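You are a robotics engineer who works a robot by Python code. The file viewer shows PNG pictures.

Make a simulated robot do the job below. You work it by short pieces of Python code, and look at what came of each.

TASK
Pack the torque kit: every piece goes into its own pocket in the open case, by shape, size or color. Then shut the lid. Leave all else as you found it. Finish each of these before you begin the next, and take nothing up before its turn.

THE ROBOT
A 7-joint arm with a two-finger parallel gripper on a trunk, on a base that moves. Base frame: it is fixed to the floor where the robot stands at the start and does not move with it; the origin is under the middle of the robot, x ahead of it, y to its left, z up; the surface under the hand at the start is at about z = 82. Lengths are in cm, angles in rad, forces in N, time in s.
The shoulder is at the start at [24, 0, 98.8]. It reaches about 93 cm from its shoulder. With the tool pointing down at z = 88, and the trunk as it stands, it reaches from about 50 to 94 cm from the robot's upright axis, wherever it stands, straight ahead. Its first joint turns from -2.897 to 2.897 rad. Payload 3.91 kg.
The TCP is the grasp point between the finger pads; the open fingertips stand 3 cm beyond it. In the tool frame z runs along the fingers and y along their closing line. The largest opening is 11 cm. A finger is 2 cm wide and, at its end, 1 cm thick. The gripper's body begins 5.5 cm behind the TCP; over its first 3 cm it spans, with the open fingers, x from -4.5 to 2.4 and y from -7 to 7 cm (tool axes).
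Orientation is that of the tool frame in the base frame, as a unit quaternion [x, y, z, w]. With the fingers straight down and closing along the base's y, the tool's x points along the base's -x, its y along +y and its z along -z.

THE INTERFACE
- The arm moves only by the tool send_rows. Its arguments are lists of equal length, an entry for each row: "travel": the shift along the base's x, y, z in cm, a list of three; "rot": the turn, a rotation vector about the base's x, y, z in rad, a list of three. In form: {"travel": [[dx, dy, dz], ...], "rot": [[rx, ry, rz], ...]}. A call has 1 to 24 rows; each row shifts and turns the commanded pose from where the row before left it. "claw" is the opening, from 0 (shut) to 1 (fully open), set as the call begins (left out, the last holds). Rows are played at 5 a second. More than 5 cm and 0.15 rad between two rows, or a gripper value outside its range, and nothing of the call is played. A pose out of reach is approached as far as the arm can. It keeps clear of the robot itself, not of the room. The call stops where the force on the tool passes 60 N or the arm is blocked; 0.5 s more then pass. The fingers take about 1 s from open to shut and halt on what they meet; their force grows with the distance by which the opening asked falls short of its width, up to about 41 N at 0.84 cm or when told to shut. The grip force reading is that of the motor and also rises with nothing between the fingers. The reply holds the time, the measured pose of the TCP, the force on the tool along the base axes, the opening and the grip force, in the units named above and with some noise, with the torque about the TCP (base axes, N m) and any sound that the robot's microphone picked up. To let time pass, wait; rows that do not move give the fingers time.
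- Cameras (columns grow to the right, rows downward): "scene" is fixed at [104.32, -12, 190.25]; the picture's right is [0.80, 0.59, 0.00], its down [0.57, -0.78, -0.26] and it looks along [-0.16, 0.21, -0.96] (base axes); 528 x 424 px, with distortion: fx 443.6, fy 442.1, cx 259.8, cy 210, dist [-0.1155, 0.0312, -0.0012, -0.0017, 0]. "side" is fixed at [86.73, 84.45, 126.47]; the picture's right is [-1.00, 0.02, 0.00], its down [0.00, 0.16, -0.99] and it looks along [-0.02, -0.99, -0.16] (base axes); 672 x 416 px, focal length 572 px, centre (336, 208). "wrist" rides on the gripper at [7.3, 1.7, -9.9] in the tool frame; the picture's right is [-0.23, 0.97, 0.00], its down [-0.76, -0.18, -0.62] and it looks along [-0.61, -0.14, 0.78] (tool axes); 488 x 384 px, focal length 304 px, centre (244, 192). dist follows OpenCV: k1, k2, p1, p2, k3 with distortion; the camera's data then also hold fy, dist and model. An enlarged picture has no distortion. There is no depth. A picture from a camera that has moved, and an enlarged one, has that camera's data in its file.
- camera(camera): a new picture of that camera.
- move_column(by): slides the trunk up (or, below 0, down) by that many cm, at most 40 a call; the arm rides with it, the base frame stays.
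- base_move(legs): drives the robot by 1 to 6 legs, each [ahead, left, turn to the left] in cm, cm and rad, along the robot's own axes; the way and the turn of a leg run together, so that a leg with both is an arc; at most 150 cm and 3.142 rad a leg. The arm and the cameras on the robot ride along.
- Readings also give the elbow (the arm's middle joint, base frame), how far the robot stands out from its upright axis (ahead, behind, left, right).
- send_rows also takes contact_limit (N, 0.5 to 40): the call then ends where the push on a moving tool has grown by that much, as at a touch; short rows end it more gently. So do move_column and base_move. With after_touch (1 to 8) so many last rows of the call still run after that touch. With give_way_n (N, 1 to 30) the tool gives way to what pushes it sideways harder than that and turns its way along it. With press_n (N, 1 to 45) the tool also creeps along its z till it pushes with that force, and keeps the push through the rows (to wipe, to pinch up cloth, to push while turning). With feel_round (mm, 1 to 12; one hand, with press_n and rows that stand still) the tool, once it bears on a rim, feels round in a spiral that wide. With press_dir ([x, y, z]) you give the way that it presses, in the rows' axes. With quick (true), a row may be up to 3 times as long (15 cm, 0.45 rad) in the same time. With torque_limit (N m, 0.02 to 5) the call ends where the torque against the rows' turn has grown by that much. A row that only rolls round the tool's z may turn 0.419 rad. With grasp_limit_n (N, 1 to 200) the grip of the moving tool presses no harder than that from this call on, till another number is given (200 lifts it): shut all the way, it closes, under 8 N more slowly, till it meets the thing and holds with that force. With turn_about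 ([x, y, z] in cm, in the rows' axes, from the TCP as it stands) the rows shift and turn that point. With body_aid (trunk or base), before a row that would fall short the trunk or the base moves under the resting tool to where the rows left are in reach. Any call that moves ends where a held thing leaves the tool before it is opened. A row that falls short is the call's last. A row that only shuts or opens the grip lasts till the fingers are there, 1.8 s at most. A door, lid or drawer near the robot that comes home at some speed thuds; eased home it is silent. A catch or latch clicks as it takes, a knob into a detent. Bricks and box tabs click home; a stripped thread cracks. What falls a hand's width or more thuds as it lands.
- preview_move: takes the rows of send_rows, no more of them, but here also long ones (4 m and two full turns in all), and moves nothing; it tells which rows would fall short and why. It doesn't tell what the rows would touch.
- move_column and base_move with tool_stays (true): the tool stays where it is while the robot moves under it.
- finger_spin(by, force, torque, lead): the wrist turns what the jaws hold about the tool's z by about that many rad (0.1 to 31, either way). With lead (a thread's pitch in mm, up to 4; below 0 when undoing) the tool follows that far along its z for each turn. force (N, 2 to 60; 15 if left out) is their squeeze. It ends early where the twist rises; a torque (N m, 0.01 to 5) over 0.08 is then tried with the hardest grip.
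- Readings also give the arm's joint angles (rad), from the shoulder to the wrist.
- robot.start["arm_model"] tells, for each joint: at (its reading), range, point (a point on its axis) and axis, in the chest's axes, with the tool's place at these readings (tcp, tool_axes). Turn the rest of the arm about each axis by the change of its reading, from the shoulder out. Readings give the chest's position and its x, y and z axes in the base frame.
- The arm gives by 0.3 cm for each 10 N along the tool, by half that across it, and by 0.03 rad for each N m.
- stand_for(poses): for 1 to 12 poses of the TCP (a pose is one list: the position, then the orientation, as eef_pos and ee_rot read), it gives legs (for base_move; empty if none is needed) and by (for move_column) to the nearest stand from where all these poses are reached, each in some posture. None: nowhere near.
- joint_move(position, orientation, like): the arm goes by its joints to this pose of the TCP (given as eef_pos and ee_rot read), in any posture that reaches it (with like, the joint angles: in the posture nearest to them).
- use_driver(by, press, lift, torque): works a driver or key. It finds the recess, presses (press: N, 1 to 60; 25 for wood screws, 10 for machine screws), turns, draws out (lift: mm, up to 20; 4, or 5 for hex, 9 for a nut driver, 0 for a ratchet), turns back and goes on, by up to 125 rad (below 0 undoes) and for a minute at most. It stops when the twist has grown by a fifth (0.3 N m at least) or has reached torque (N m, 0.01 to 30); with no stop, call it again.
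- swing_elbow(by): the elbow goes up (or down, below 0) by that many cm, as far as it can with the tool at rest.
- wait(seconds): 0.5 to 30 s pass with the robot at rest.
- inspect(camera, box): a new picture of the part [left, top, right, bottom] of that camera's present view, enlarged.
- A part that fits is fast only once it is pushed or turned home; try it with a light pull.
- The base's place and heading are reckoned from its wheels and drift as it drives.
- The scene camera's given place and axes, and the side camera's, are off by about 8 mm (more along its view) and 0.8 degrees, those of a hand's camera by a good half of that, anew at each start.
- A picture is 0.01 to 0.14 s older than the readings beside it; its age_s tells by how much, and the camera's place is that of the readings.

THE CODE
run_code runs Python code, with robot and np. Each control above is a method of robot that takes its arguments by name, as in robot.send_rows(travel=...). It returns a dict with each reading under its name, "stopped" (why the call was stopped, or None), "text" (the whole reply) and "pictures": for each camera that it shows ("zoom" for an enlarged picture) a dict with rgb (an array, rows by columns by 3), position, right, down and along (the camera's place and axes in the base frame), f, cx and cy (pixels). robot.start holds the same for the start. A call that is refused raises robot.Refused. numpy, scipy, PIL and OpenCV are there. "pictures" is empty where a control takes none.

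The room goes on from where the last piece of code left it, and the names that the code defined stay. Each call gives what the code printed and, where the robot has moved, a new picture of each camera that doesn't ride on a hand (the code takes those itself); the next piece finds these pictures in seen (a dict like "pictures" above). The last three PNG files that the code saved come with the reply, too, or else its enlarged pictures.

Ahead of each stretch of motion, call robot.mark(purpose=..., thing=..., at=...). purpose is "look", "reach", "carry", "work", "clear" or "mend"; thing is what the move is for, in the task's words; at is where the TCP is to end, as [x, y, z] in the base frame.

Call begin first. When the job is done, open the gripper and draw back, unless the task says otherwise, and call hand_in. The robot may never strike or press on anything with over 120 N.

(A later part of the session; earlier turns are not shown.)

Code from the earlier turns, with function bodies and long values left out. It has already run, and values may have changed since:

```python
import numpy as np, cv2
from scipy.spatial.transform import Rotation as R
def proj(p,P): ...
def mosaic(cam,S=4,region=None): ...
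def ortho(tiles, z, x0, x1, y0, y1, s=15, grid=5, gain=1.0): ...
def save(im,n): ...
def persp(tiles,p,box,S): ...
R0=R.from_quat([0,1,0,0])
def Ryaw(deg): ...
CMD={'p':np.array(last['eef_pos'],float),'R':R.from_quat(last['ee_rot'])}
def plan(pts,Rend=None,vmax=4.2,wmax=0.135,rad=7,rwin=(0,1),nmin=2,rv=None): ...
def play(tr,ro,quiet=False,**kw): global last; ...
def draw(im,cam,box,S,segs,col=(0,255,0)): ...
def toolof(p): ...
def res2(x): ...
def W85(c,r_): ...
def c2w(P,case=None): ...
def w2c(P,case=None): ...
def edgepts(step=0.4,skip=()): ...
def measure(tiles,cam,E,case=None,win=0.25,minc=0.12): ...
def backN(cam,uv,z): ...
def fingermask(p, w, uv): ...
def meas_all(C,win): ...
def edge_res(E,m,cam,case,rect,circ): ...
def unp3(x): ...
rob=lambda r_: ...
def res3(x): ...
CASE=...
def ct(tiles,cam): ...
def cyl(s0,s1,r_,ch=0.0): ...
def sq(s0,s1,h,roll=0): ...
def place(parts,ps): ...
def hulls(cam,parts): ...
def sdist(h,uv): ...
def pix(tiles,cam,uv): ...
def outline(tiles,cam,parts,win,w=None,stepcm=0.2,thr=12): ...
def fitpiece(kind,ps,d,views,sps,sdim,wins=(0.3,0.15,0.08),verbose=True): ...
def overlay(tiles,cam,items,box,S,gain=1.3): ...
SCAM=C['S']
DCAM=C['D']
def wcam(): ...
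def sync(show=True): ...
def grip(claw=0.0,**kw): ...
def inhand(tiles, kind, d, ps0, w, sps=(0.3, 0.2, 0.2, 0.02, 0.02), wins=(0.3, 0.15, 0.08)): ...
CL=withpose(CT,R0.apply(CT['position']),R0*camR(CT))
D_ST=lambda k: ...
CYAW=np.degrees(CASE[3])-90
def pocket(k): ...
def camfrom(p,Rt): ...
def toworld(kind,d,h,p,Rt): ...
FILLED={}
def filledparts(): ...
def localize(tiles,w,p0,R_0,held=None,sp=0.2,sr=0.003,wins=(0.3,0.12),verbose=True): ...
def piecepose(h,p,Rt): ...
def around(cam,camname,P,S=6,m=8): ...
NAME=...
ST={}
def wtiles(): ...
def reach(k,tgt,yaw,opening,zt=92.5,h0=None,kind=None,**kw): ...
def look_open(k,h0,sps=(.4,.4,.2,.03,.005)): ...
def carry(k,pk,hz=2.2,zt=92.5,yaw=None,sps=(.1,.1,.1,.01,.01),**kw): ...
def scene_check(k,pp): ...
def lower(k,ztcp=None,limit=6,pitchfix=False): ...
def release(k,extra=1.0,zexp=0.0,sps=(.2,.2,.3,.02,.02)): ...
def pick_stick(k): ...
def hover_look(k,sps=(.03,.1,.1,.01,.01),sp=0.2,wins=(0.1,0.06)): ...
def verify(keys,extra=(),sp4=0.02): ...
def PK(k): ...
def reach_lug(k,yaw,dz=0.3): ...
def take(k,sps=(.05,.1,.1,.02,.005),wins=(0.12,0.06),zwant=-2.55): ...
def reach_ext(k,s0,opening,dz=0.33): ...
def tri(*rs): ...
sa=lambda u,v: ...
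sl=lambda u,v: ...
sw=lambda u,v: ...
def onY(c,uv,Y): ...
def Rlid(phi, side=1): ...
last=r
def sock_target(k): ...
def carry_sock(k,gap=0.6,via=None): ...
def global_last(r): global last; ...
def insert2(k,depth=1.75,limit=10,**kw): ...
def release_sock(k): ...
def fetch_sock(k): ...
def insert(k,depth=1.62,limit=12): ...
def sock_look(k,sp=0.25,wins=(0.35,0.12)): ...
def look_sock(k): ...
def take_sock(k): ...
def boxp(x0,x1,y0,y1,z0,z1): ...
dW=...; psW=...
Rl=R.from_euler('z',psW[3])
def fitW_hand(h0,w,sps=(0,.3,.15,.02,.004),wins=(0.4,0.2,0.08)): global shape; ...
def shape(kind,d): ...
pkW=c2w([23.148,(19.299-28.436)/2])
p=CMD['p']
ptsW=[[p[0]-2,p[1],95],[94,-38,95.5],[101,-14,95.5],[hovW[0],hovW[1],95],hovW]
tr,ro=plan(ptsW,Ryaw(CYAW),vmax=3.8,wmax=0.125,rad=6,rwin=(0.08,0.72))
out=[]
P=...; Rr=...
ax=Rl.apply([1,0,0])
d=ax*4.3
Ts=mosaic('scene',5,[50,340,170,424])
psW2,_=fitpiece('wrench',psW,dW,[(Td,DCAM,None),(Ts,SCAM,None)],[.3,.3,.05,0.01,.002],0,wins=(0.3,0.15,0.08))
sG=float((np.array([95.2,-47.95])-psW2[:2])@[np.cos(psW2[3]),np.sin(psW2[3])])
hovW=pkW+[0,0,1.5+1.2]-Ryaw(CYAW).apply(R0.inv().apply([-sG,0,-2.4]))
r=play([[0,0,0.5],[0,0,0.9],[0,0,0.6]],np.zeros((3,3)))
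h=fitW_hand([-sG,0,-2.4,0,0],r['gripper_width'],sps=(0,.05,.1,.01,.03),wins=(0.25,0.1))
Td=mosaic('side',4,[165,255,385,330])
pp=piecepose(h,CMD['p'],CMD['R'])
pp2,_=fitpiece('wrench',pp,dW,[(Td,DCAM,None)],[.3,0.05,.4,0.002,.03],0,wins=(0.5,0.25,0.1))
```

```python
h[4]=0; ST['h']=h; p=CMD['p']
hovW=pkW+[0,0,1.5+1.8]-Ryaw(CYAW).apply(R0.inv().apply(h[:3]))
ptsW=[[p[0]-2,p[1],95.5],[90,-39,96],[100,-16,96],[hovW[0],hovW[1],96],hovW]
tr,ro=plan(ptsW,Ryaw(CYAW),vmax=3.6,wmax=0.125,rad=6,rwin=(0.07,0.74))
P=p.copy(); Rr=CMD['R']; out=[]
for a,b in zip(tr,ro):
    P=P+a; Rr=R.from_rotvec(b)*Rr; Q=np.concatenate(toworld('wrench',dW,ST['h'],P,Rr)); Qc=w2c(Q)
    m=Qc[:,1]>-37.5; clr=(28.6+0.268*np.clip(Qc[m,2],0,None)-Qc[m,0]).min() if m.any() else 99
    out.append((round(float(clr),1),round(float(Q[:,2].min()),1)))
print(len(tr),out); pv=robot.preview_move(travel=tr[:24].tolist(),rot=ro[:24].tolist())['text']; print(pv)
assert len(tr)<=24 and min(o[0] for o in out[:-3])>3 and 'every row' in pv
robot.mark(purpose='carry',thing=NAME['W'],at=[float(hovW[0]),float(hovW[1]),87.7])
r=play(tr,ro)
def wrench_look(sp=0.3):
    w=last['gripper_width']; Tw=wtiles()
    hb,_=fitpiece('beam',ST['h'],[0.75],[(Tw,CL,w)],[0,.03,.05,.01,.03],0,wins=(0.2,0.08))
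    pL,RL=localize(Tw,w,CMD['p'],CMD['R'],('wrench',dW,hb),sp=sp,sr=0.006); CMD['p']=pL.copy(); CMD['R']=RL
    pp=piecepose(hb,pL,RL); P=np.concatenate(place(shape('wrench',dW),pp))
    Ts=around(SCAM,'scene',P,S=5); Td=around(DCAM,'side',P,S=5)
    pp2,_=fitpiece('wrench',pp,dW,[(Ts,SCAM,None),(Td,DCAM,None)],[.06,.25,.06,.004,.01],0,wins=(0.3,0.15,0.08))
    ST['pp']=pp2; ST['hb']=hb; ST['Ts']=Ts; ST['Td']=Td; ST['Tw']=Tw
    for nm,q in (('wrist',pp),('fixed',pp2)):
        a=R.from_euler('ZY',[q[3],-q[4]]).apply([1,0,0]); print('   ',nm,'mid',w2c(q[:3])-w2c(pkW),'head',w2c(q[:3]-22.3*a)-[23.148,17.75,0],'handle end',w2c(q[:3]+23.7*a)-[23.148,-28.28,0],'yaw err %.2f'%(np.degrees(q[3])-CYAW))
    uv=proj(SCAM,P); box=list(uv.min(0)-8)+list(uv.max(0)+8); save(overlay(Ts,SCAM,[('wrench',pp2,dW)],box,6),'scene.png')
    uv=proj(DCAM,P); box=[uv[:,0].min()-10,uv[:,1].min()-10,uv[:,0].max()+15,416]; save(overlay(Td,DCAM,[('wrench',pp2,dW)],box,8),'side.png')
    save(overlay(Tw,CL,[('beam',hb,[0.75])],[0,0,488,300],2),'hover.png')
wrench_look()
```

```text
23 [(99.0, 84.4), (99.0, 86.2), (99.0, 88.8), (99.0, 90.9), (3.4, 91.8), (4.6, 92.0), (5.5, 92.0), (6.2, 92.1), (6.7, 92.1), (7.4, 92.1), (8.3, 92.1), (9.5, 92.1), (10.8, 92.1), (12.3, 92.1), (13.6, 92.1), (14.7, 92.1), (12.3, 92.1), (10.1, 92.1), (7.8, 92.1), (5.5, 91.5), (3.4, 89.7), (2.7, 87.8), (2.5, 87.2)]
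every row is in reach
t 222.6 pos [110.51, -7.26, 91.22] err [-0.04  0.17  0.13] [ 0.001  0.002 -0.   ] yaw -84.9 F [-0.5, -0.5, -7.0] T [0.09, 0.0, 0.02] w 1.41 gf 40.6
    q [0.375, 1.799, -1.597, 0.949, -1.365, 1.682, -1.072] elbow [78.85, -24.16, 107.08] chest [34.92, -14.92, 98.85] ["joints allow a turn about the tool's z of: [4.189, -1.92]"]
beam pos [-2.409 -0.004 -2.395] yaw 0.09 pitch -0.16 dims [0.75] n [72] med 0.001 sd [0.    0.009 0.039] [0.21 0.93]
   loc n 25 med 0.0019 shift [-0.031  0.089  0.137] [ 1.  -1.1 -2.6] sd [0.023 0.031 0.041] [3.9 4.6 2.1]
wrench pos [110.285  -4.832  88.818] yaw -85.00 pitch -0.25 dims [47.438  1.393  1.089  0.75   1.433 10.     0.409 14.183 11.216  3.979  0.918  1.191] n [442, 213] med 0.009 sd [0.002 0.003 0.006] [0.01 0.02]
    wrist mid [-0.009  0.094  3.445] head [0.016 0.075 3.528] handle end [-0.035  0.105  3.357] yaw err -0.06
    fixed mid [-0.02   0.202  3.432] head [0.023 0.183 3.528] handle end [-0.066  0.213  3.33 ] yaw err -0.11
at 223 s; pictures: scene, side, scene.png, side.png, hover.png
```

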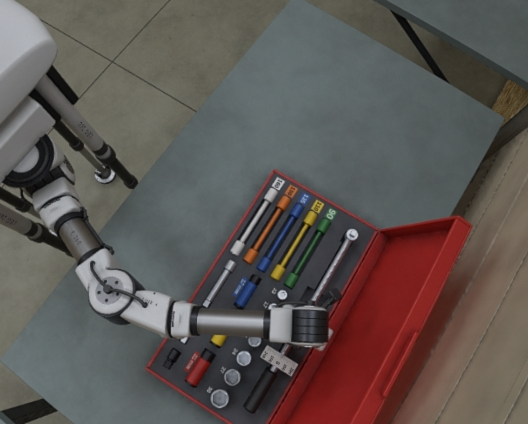

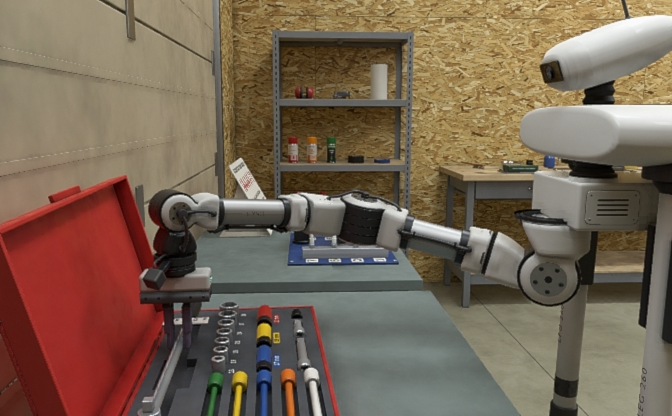

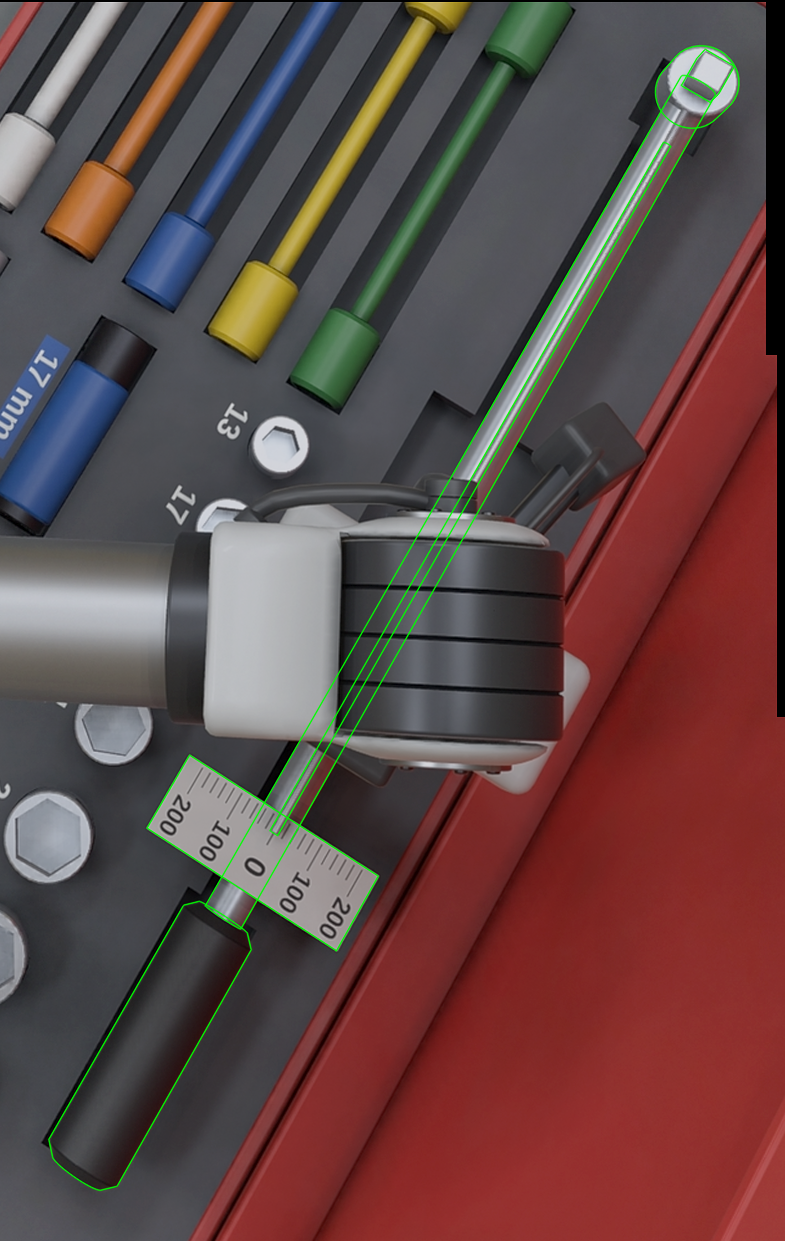

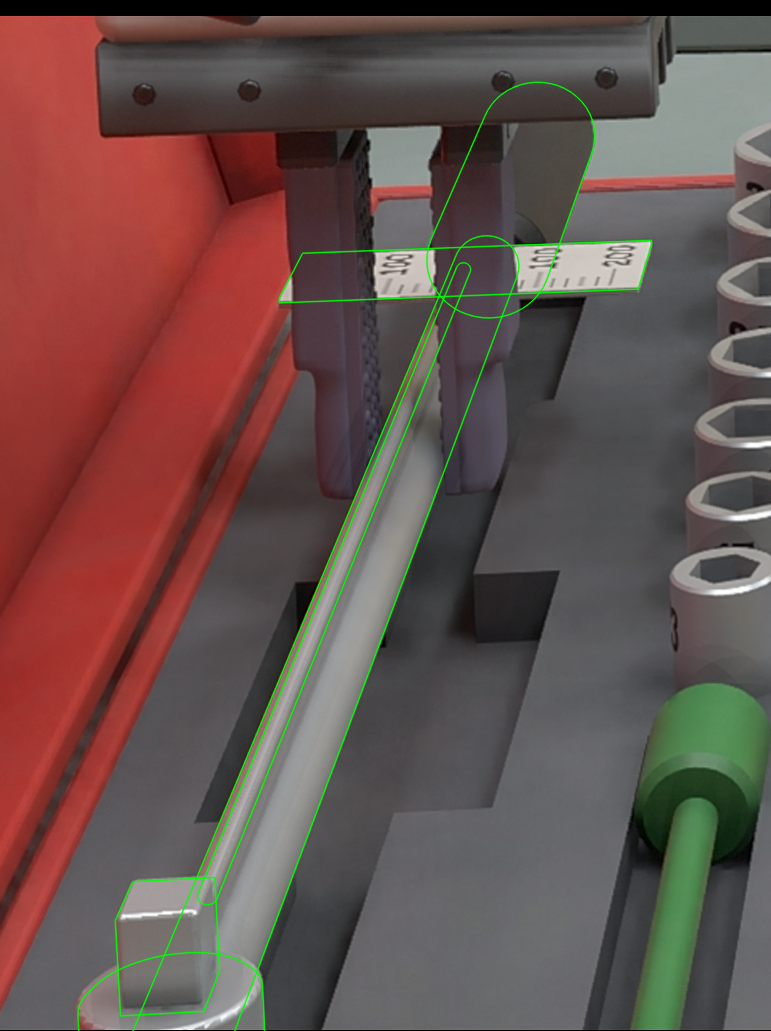

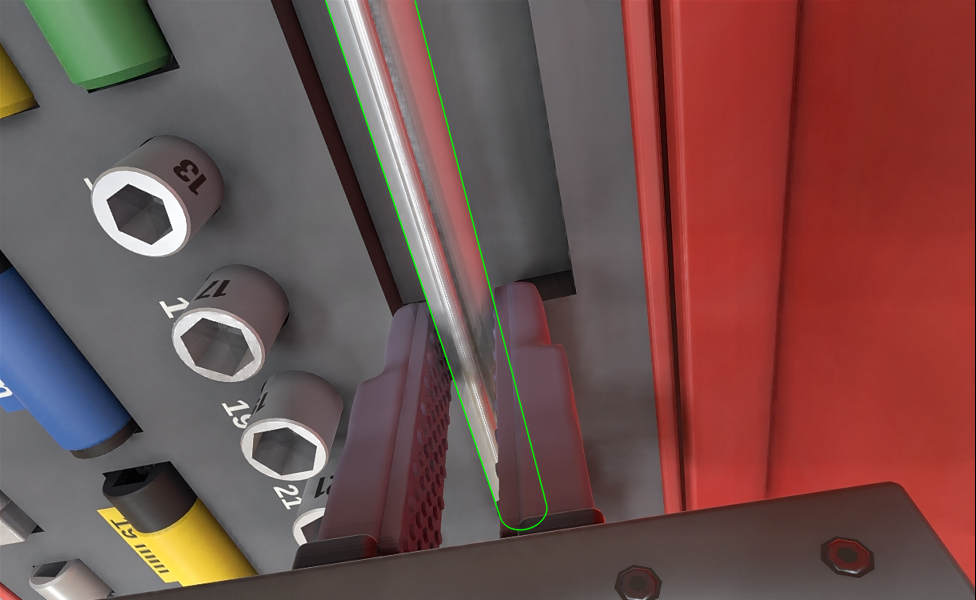

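```python
def cvec(X,Y,Z=0): return c2w([X,Y,Z])-c2w([0,0,0])
robot.mark(purpose='carry',thing=NAME['W'],at=[110.5,-7.5,87.7])
d=cvec(0.015,-0.16)
r=play([d+[0,0,-0.6],[0,0,-0.7],[0,0,-0.35]],[[0,0,0.001],[0,0,0],[0,0,0]],contact_limit=5)
ST['h'][0]=-2.409-0.1
wrench_look(sp=0.15); print(w2c(CMD['p']))
```

```text
t 223.6 pos [110.63, -7.53, 89.57] err [ 0.09 -0.03 -0.  ] [-0.002 -0.     0.01 ] yaw -84.4 F [0.1, -0.3, -9.0] T [0.13, 0.03, 0.0] w 1.41 gf 41.5
    q [0.387, 1.78, -1.607, 0.974, -1.379, 1.656, -1.072] elbow [78.95, -24.71, 106.24] chest [34.92, -14.93, 98.85] ["joints allow a turn about the tool's z of: [4.189, -1.92]"]
beam pos [-2.509 -0.005 -2.399] yaw 0.10 pitch -0.09 dims [0.75] n [73] med 0.001 sd [0.    0.009 0.039] [0.21 0.95]
   loc n 22 med 0.0012 shift [ 0.034 -0.064  0.004] [0.4 0.3 4.8] sd [0.019 0.027 0.047] [4.1 4.6 2.3]
wrench pos [110.308  -5.039  87.262] yaw -84.52 pitch 0.04 dims [47.438  1.393  1.089  0.75   1.433 10.     0.409 14.183 11.216  3.979  0.918  1.191] n [467, 211] med 0.009 sd [0.002 0.003 0.006] [0.01 0.03]
    wrist mid [ 0.017 -0.032  1.796] head [-0.093 -0.051  1.862] handle end [ 0.135 -0.02   1.726] yaw err 0.28
    fixed mid [-0.015 -0.007  1.876] head [-0.156 -0.026  1.862] handle end [0.134 0.005 1.892] yaw err 0.36
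[23.176 -7.113  4.192]
at 224 s; pictures: scene, side, scene.png, side.png, hover.png
```

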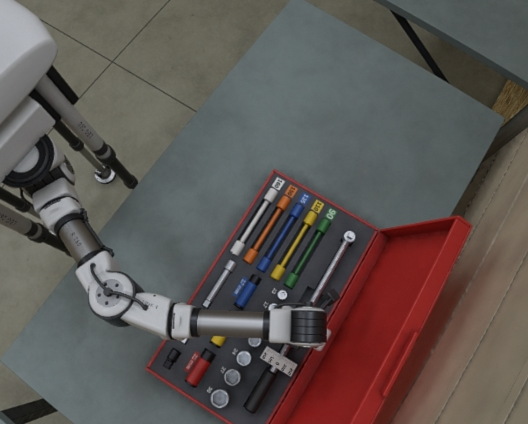

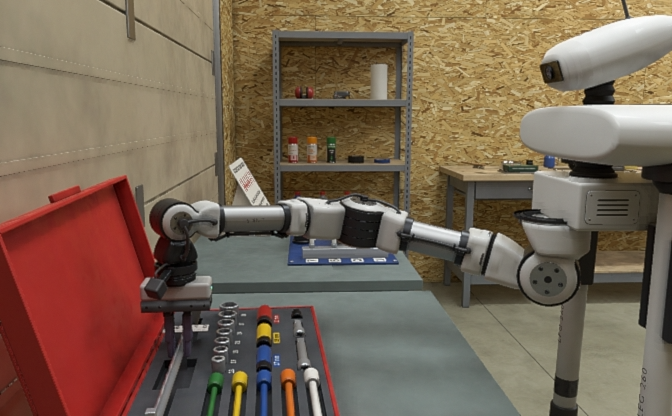

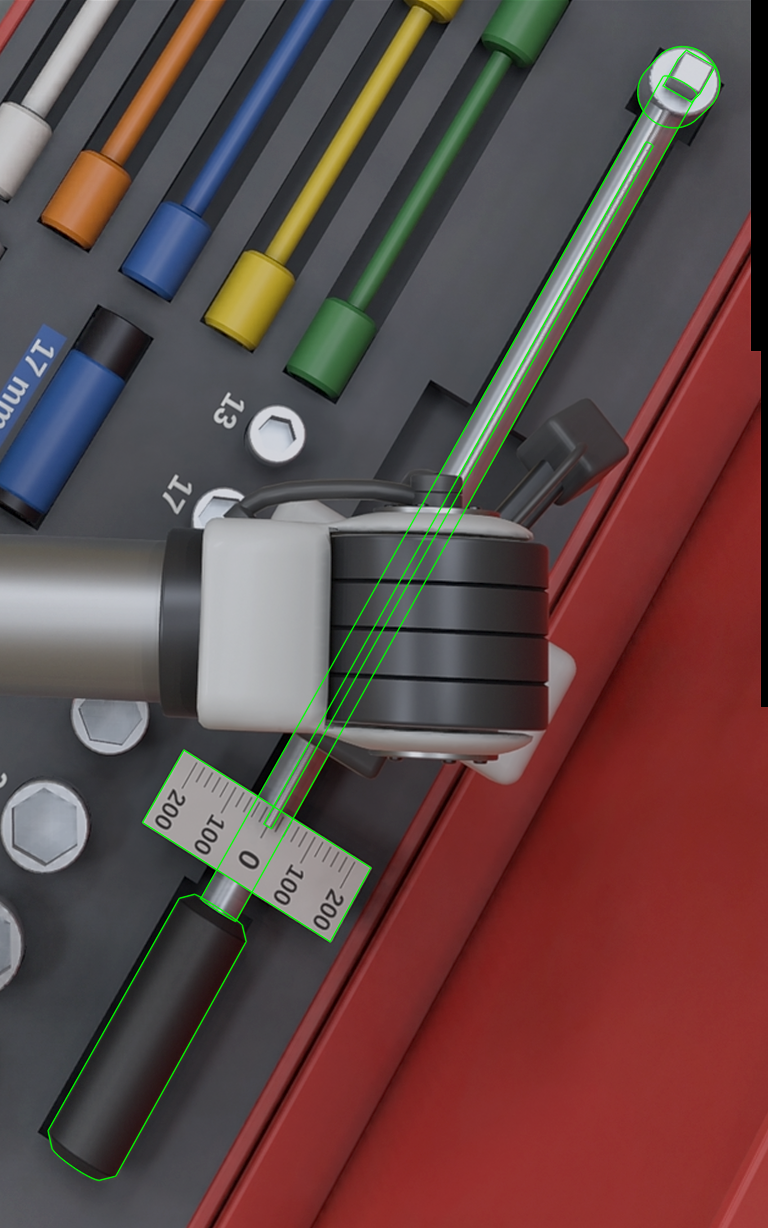

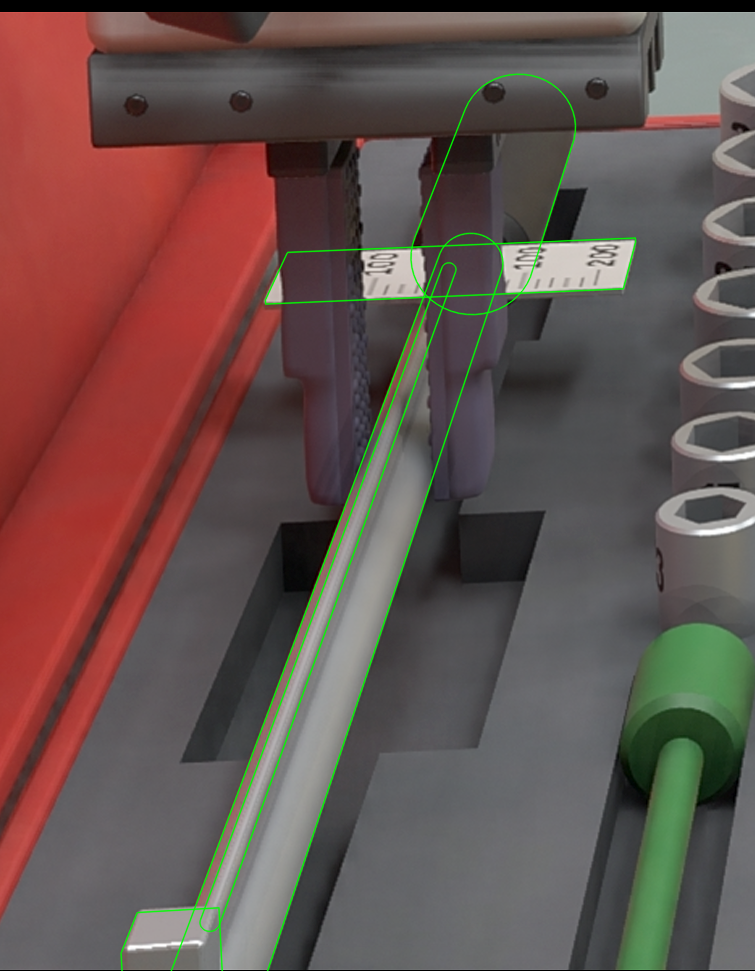

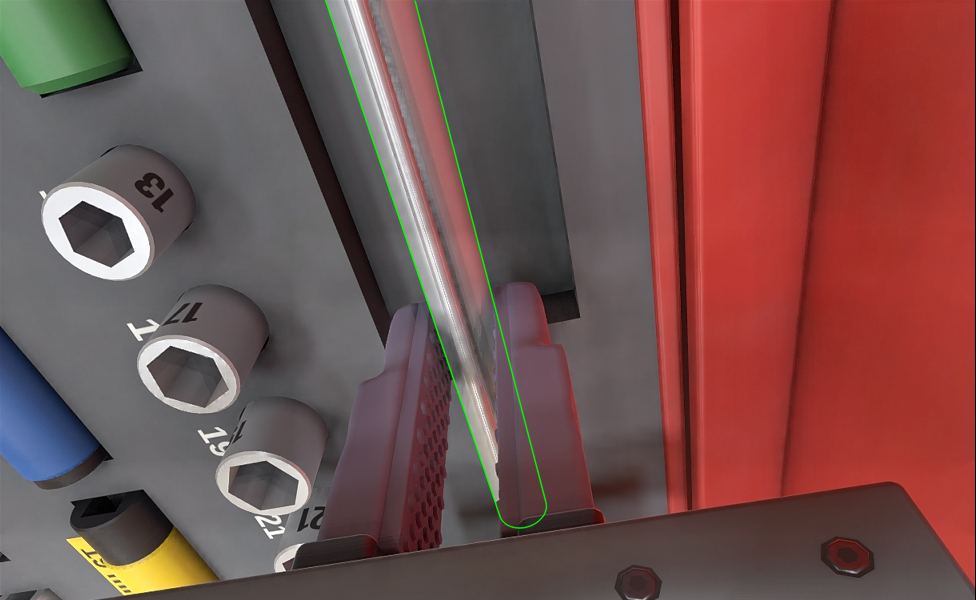

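```python
robot.mark(purpose='carry',thing=NAME['W'],at=[110.5,-7.5,87.7])
d=cvec(0.0,0.05)
r=play([d+[0,0,-0.05],[0,0,-0.15],[0,0,-0.25],[0,0,-0.35],[0,0,-0.45],[0,0,-0.4],[0,0,-0.2]],[[0,0,-0.0058]]+[[0,0,0]]*6,contact_limit=5)
wrench_look(sp=0.15); print(w2c(CMD['p']))
```

```text
t 225.4 pos [110.56, -7.42, 87.59] err [-0.01  0.09 -0.14] [-0.003  0.002  0.002] yaw -84.9 F [0.0, -1.2, -6.7] T [-0.06, 0.01, -0.01] w 1.41 gf 41.6
    q [0.393, 1.756, -1.621, 0.993, -1.391, 1.628, -1.054] elbow [79.09, -25.36, 105.11] chest [34.91, -14.92, 98.86] ["joints allow a turn about the tool's z of: [4.189, -1.92]"]
beam pos [-2.509 -0.004 -2.394] yaw 0.09 pitch -0.10 dims [0.75] n [74] med 0.001 sd [0.    0.009 0.039] [0.21 0.93]
   loc n 28 med 0.0020 shift [-0.01   0.077 -0.108] [-2.  -1.4 -1.2] sd [0.01  0.02  0.032] [3.4 3.9 1.7]
wrench pos [110.319  -4.92   85.244] yaw -85.02 pitch 0.17 dims [47.438  1.393  1.089  0.75   1.433 10.     0.409 14.183 11.216  3.979  0.918  1.191] n [401, 158] med 0.010 sd [0.002 0.004 0.008] [0.01 0.04]
    wrist mid [ 0.036  0.09  -0.162] head [ 0.085  0.072 -0.138] handle end [-0.016  0.102 -0.186] yaw err -0.13
    fixed mid [ 0.006  0.111 -0.142] head [ 0.06   0.093 -0.209] handle end [-0.052  0.123 -0.072] yaw err -0.14
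[23.173 -6.985  2.234]
at 225 s; pictures: scene, side, scene.png, side.png, hover.png
```

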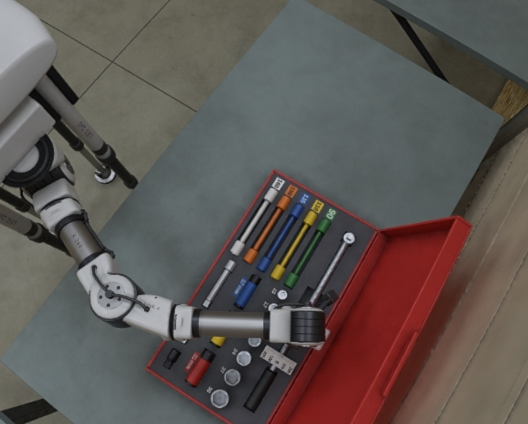

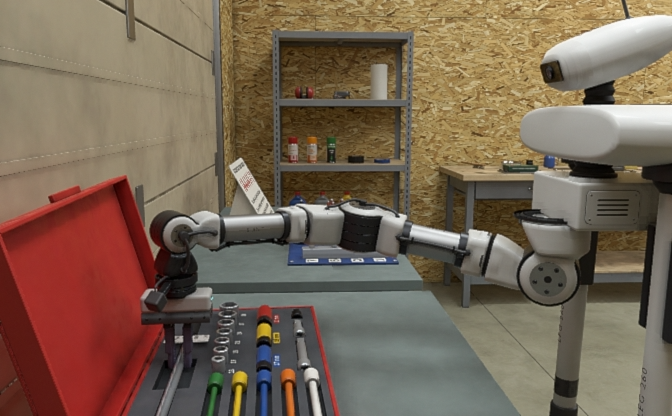

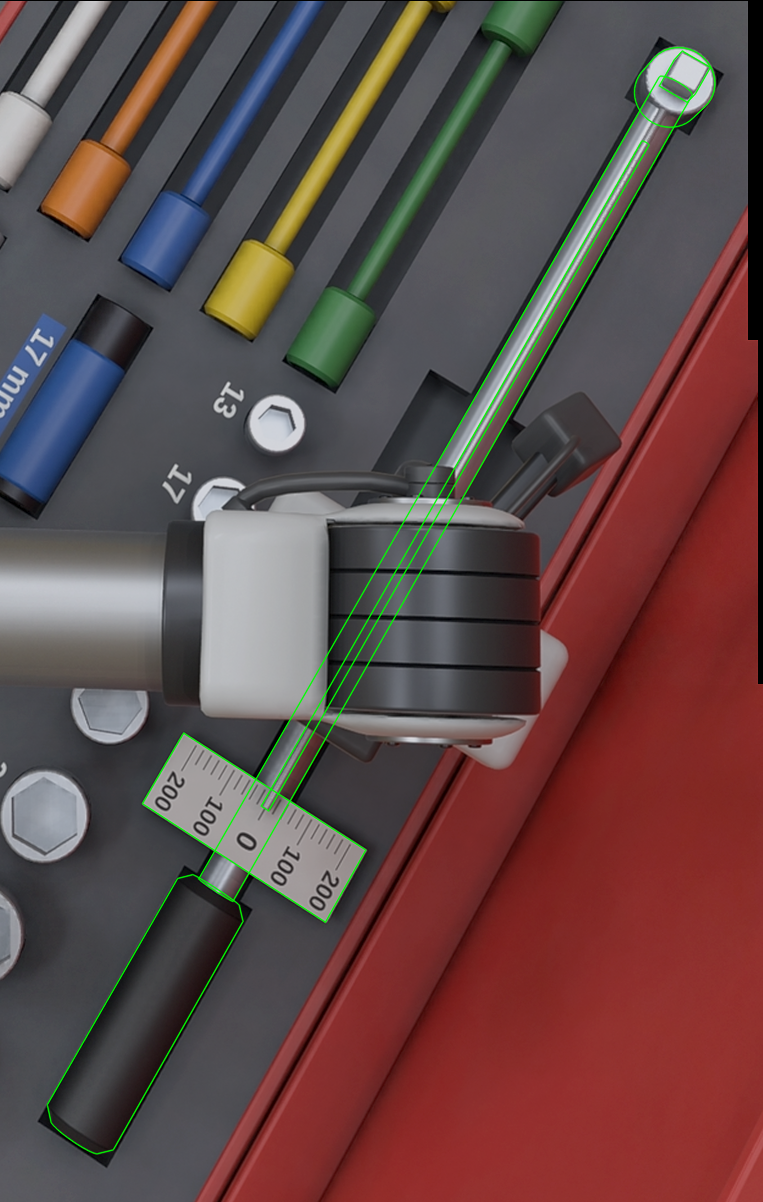

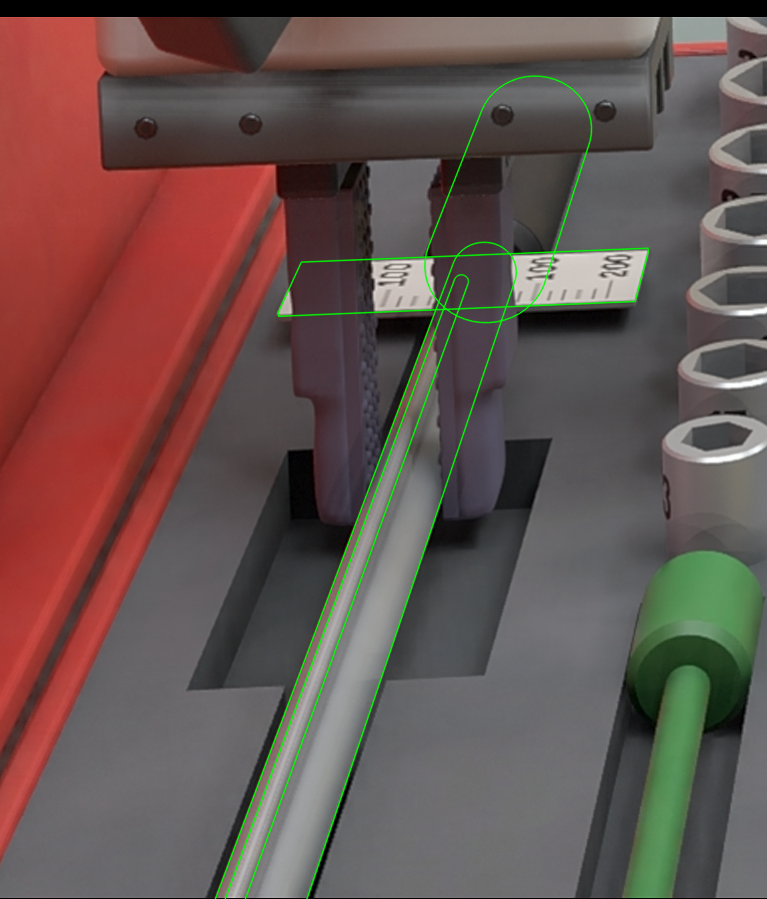

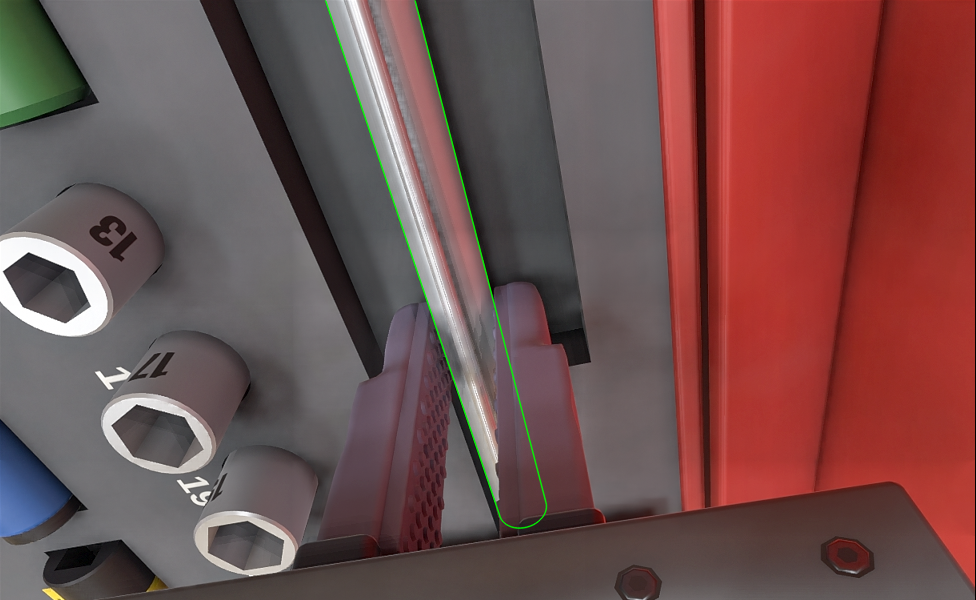

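```python
robot.mark(purpose='clear',thing=NAME['W'],at=(CMD['p']+[0,0,14]).tolist())
r=grip(2.5/11)
r=robot.move_column(by=14); global_last(r); print(r['text'])
CMD['p']=CMD['p']+[0,0,14.1]
FILLED['W']=('wrench',ST['pp'],dW)
Ts=mosaic('scene',5,[130,150,400,424]); Td=mosaic('side',5,[130,285,345,416]); Tw=wtiles()
pL,RL=localize(Tw,2.5,CMD['p'],CMD['R'],sp=0.3,sr=0.005); CMD['p']=pL.copy(); CMD['R']=RL; print(pL)
camW=camfrom(pL,RL)
for k,(kind,ps,d) in FILLED.items():
    pk=pkW if k=='W' else PK(k)
    ps2,_=fitpiece(kind,ps,d,[(Ts,SCAM,None),(Td,DCAM,None),(Tw,camW,2.5)],[.1,.15,.15,.01 if kind!='sock' else 0,.01 if kind!='sock' else 0],0,wins=(0.12,0.07),verbose=False)
    print(k,(w2c(ps2[:3])-w2c(pk)).round(2),'yaw %.2f pitch %.2f'%((np.degrees(ps2[3])-CYAW+90)%180-90,np.degrees(ps2[4])) if kind!='sock' else '')
save(ortho(ct(Ts,SCAM),85.4,82,120,-38,27,s=22,gain=1.3,grid=0),'a.png')
save(persp(ct(Td,DCAM),DCAM,[130,285,345,416],7),'b.png')
```

```text
t 226.7 pos [110.53, -7.39, 87.58] err [-0.03  0.05 -0.04] [-0.001  0.004  0.004] yaw -84.9 F [-0.8, -0.1, -0.7] T [-0.02, -0.02, 0.02] w 2.53 gf 0.2
    q [0.391, 1.754, -1.621, 0.993, -1.391, 1.63, -1.054] elbow [78.88, -25.38, 105.45] chest [34.87, -14.92, 98.86] ['mean force: [0.07, -0.29, -1.19]', "joints allow a turn about the tool's z of: [4.189, -1.92]"]
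time: 229.2
eef_pos: [110.55, -7.54, 101.36]
ee_rot: [0.675, 0.738, -0.001, 0.0]
force: [0.3, -0.1, -0.1]
ft_torque: [0.04, -0.01, 0.03]
gripper_width: 2.53
gripper_force: 0.1
joint angles: [0.391, 1.763, -1.632, 0.991, -1.379, 1.627, -1.056]
elbow: [79.2, -24.77, 119.59]
trunk travel left (down, up): [-64.4, 3.8]
robot x, y, heading: [20.86, -15.33, 0.003]
stands out: [95.5, 34.0, 34.0, 34.0]
chest position: [34.89, -14.95, 112.78]
chest axes: [[1.0, 0.0052, -0.0002], [-0.0052, 1.0, 0.0], [0.0002, 0.0, 1.0]]
   loc n 46 med 0.0026 shift [-0.038 -0.009 -0.222] [-1.4  0.3  0.6] sd [0.028 0.025 0.036] [1.5 1.7 0.8]
[110.525  -7.445 101.498]
160 [0.06 0.   0.03] yaw -0.05 pitch -0.10
110 [ 0.05 -0.04 -0.01] yaw 0.04 pitch -0.19
135 [ 0.03 -0.09  0.03] yaw -0.02 pitch -0.10
150 [ 0.01 -0.01  0.03] yaw -0.00 pitch -0.13
l17 [0.03 0.04 0.09] yaw -0.07 pitch 0.74
l21 [ 0.02 -0.02  0.34] yaw -0.37 pitch -0.56
l19 [ 0.05 -0.02  0.14] yaw -0.31 pitch -0.17
eL [-0.04  0.09  0.05] yaw -0.32 pitch -0.96
eS [ 0.04 -0.   -0.01] yaw 0.39 pitch -1.15
ad [-0.07  0.   -0.04] yaw -0.16 pitch -0.66
13 [0.06 0.02 2.41] 
90 [-0.03  0.04  0.01] yaw 0.00 pitch -0.05
17 [-0.04 -0.    2.42] 
19 [0.03 0.03 2.43] 
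21 [-0.04  0.11  2.44] 
24 [-0.01  0.03  2.45] 
27 [-0.01  0.07  2.44] 
30 [0.05 0.01 2.43] 
W [-0.05  0.11 -0.17] yaw -0.01 pitch 0.02
at 229 s; pictures: scene, side, a.png, b.png
```

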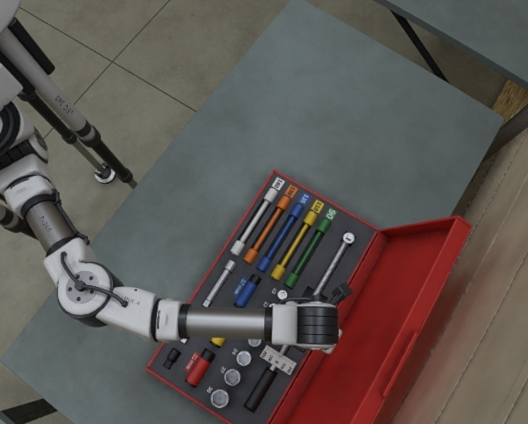

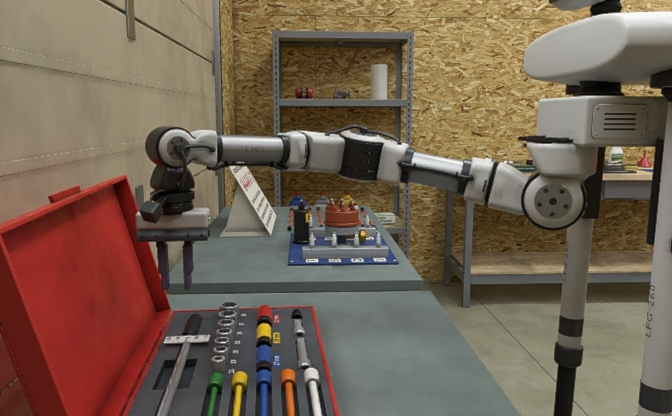

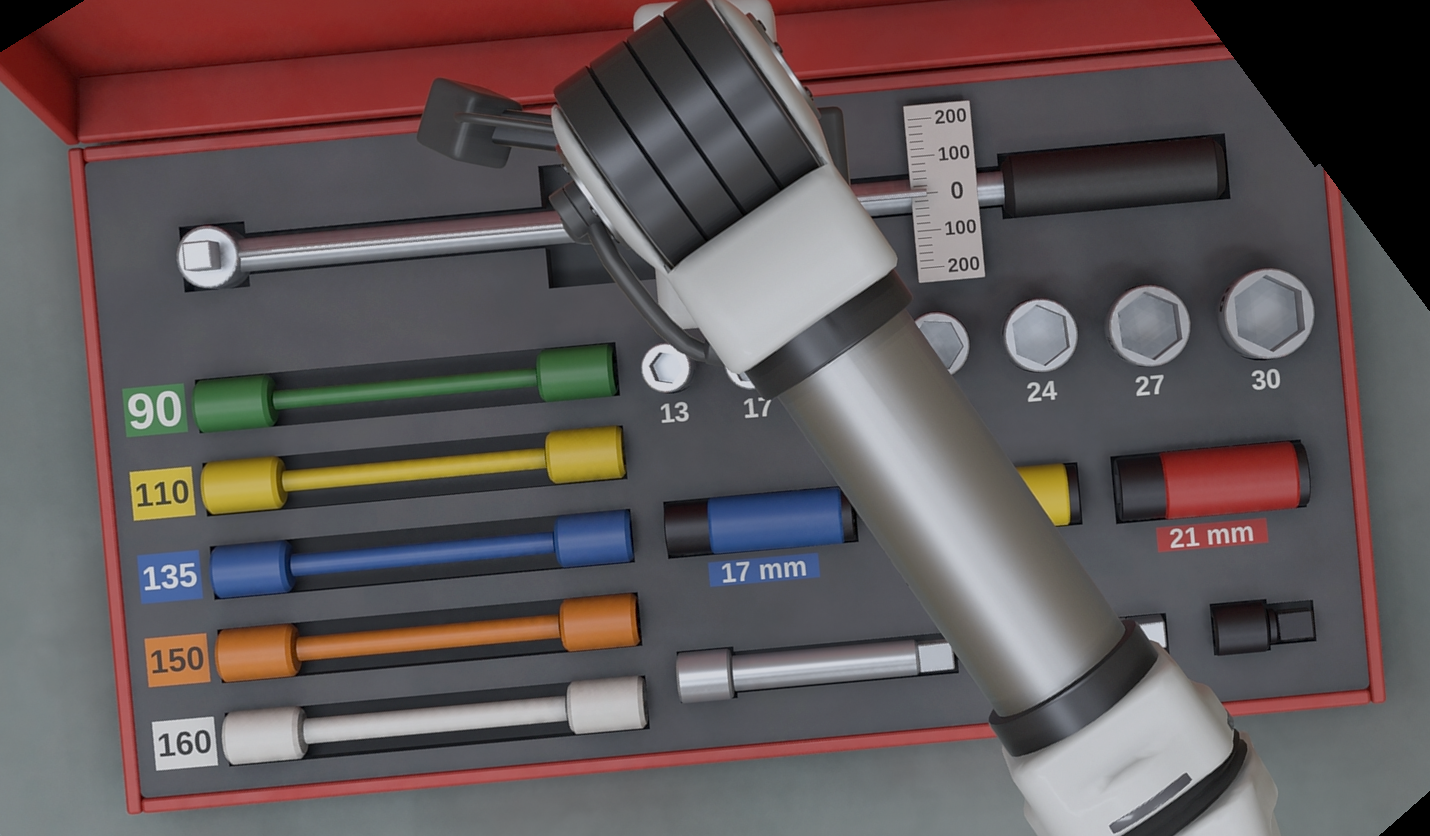

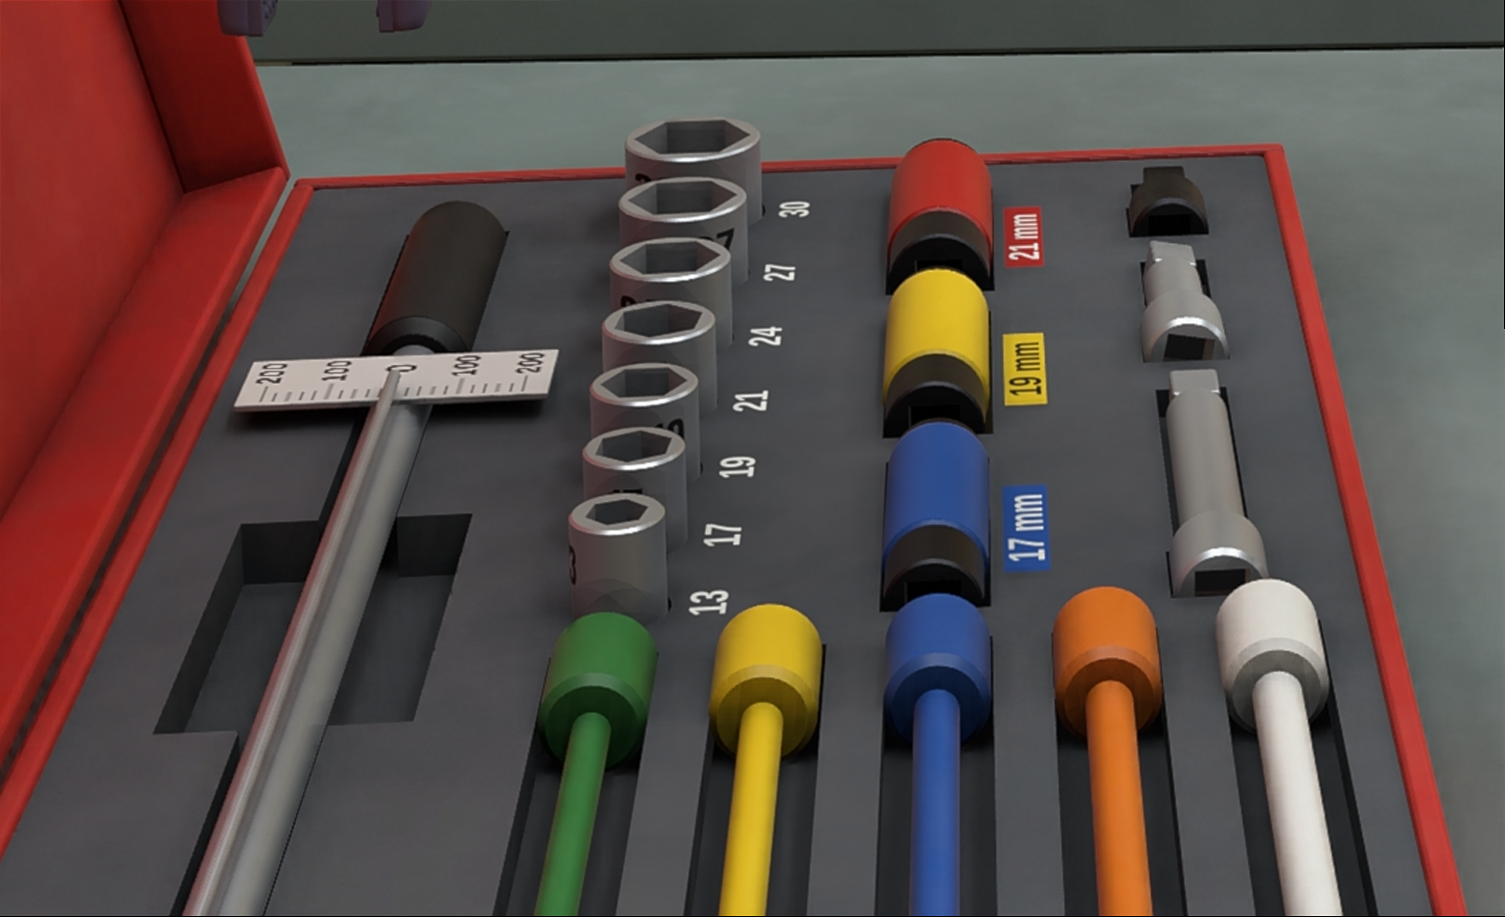

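```python
HG=np.array([28.62,0.1]); LR=30.38; LN=3.45; YG=5.0
def lid2(th,r_,n): t=np.radians(th); return HG+r_*np.array([-np.cos(t),np.sin(t)])+n*np.array([np.sin(t),np.cos(t)])
def lid3(th,r_,n,Y): q=lid2(th,r_,n); return c2w([q[0],Y,q[1]])
def lidsegs(th):
    S_=[]; Y0,Y1=-33.24,23.87
    for r_,n in [(LR,0),(LR,LN),(0.25,0),(LR-0.5,0),(LR-0.5,2.95)]: S_.append((lid3(th,r_,n,Y0),lid3(th,r_,n,Y1)))
    for Y in (Y0,Y1):
        S_+=[(lid3(th,0.25,0,Y),lid3(th,LR,0,Y)),(lid3(th,LR,0,Y),lid3(th,LR,LN,Y)),(lid3(th,0.25,LN,Y),lid3(th,LR,LN,Y))]
    for n in (2.15,2.85): S_.append((lid3(th,31.55,n,-10.7),lid3(th,31.55,n,1.25)))
    return S_
def axes2(phi): f=np.radians(phi); return np.array([np.sin(f),-np.cos(f)]),np.array([np.cos(f),np.sin(f)])
def handpolys(tcp,phi,w):
    z,y=axes2(phi); P=lambda L:np.array([tcp+a*y+b*z for a,b in L]); out=[]
    for s_ in (1,-1): out.append(P([(s_*w/2,3),(s_*(w/2+1.0),3),(s_*(w/2+1.1),0.8),(s_*(w/2+1.6),0.8),(s_*(w/2+1.6),-5.5),(s_*w/2,-5.5)]))
    out.append(P([(7,-5.5),(7,-12),(5.5,-26),(-5.5,-26),(-7,-12),(-7,-5.5)])); return out
def lidpoly(th): return np.array([lid2(th,a,b) for a,b in [(0.25,0),(0.75,0),(0.75,2.95),(LR-.5,2.95),(LR-.5,0),(LR,0),(LR,LN),(0.25,LN)]])
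casepoly=np.array([[-1.75,0.1],[28.37,0.1],[28.37,-3.4],[-1.75,-3.4]])
def pdist(A,B):
    f=lambda P,Q:min(-cv2.pointPolygonTest(Q.astype(np.float32),(float(a),float(b)),True) for a,b in P)
    return min(f(A,B),f(B,A))
def W3(t): return c2w([t[0],YG,t[1]])
box=[0,165,200,330]; Td=mosaic('side',4,box); save(draw(persp(ct(Td,DCAM),DCAM,box,6),DCAM,box,6,lidsegs(105)),'a.png')
box=[340,200,490,424]; Ts=mosaic('scene',4,box); save(draw(persp(ct(Ts,SCAM),SCAM,box,5),SCAM,box,5,lidsegs(105)),'b.png')
PH=40; WL=4.3; z_,y_=axes2(PH)
start2=lid2(105,LR,LN)+(1.5-3)*z_+(0.5-WL/2)*y_; pre2=start2-6.5*z_
print(start2,pre2,[round(pdist(h_,lidpoly(105)),2) for h_ in handpolys(start2,PH,WL)])
p=CMD['p']; mid=c2w([25.5,0,34])
ptsL=[mid,W3(pre2-2*z_),W3(pre2+1.0*z_)]
tr,ro=plan(ptsL,Rlid(PH),rad=5,rwin=(0.05,0.8)); P=p.copy(); Rr=CMD['R']; out=[]
for a,b in zip(tr,ro):
    P=P+a; Rr=R.from_rotvec(b)*Rr; c=w2c(P); zz=R.from_euler('z',-CASE[3]).apply(Rr.apply([0,0,1])); ph=np.degrees(np.arctan2(zz[0],-zz[2]))
    out.append((c.round(1).tolist(),round(ph),round(min(pdist(h_,lidpoly(105)) for h_ in handpolys(c[[0,2]],ph,WL)),1)))
for o in out: print(o)
tr2=np.r_[tr,[W3(start2)-W3(pre2+z_)]]; ro2=np.r_[ro,np.zeros((1,3))]
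print(robot.preview_move(travel=tr2.tolist(),rot=ro2.tolist())['text'])
```

```text
[37.587 28.64 ] [33.409 33.62 ] [0.5, 0.45, 4.17]
([23.2, -6.7, 16.9], 0, 6.1)
([23.5, -5.8, 19.2], 4, 6.4)
([24.0, -4.4, 22.7], 10, 6.5)
([24.5, -3.1, 26.1], 17, 8.0)
([24.9, -1.7, 29.6], 24, 7.4)
([26.0, -0.0, 32.7], 31, 6.7)
([28.4, 2.2, 34.5], 38, 5.9)
([31.4, 4.3, 34.6], 40, 4.5)
([33.5, 5.0, 33.5], 40, 2.7)
([34.1, 5.0, 32.9], 40, 2.0)
every row is in reach
at 229 s; pictures: scene, side, a.png, b.png
```

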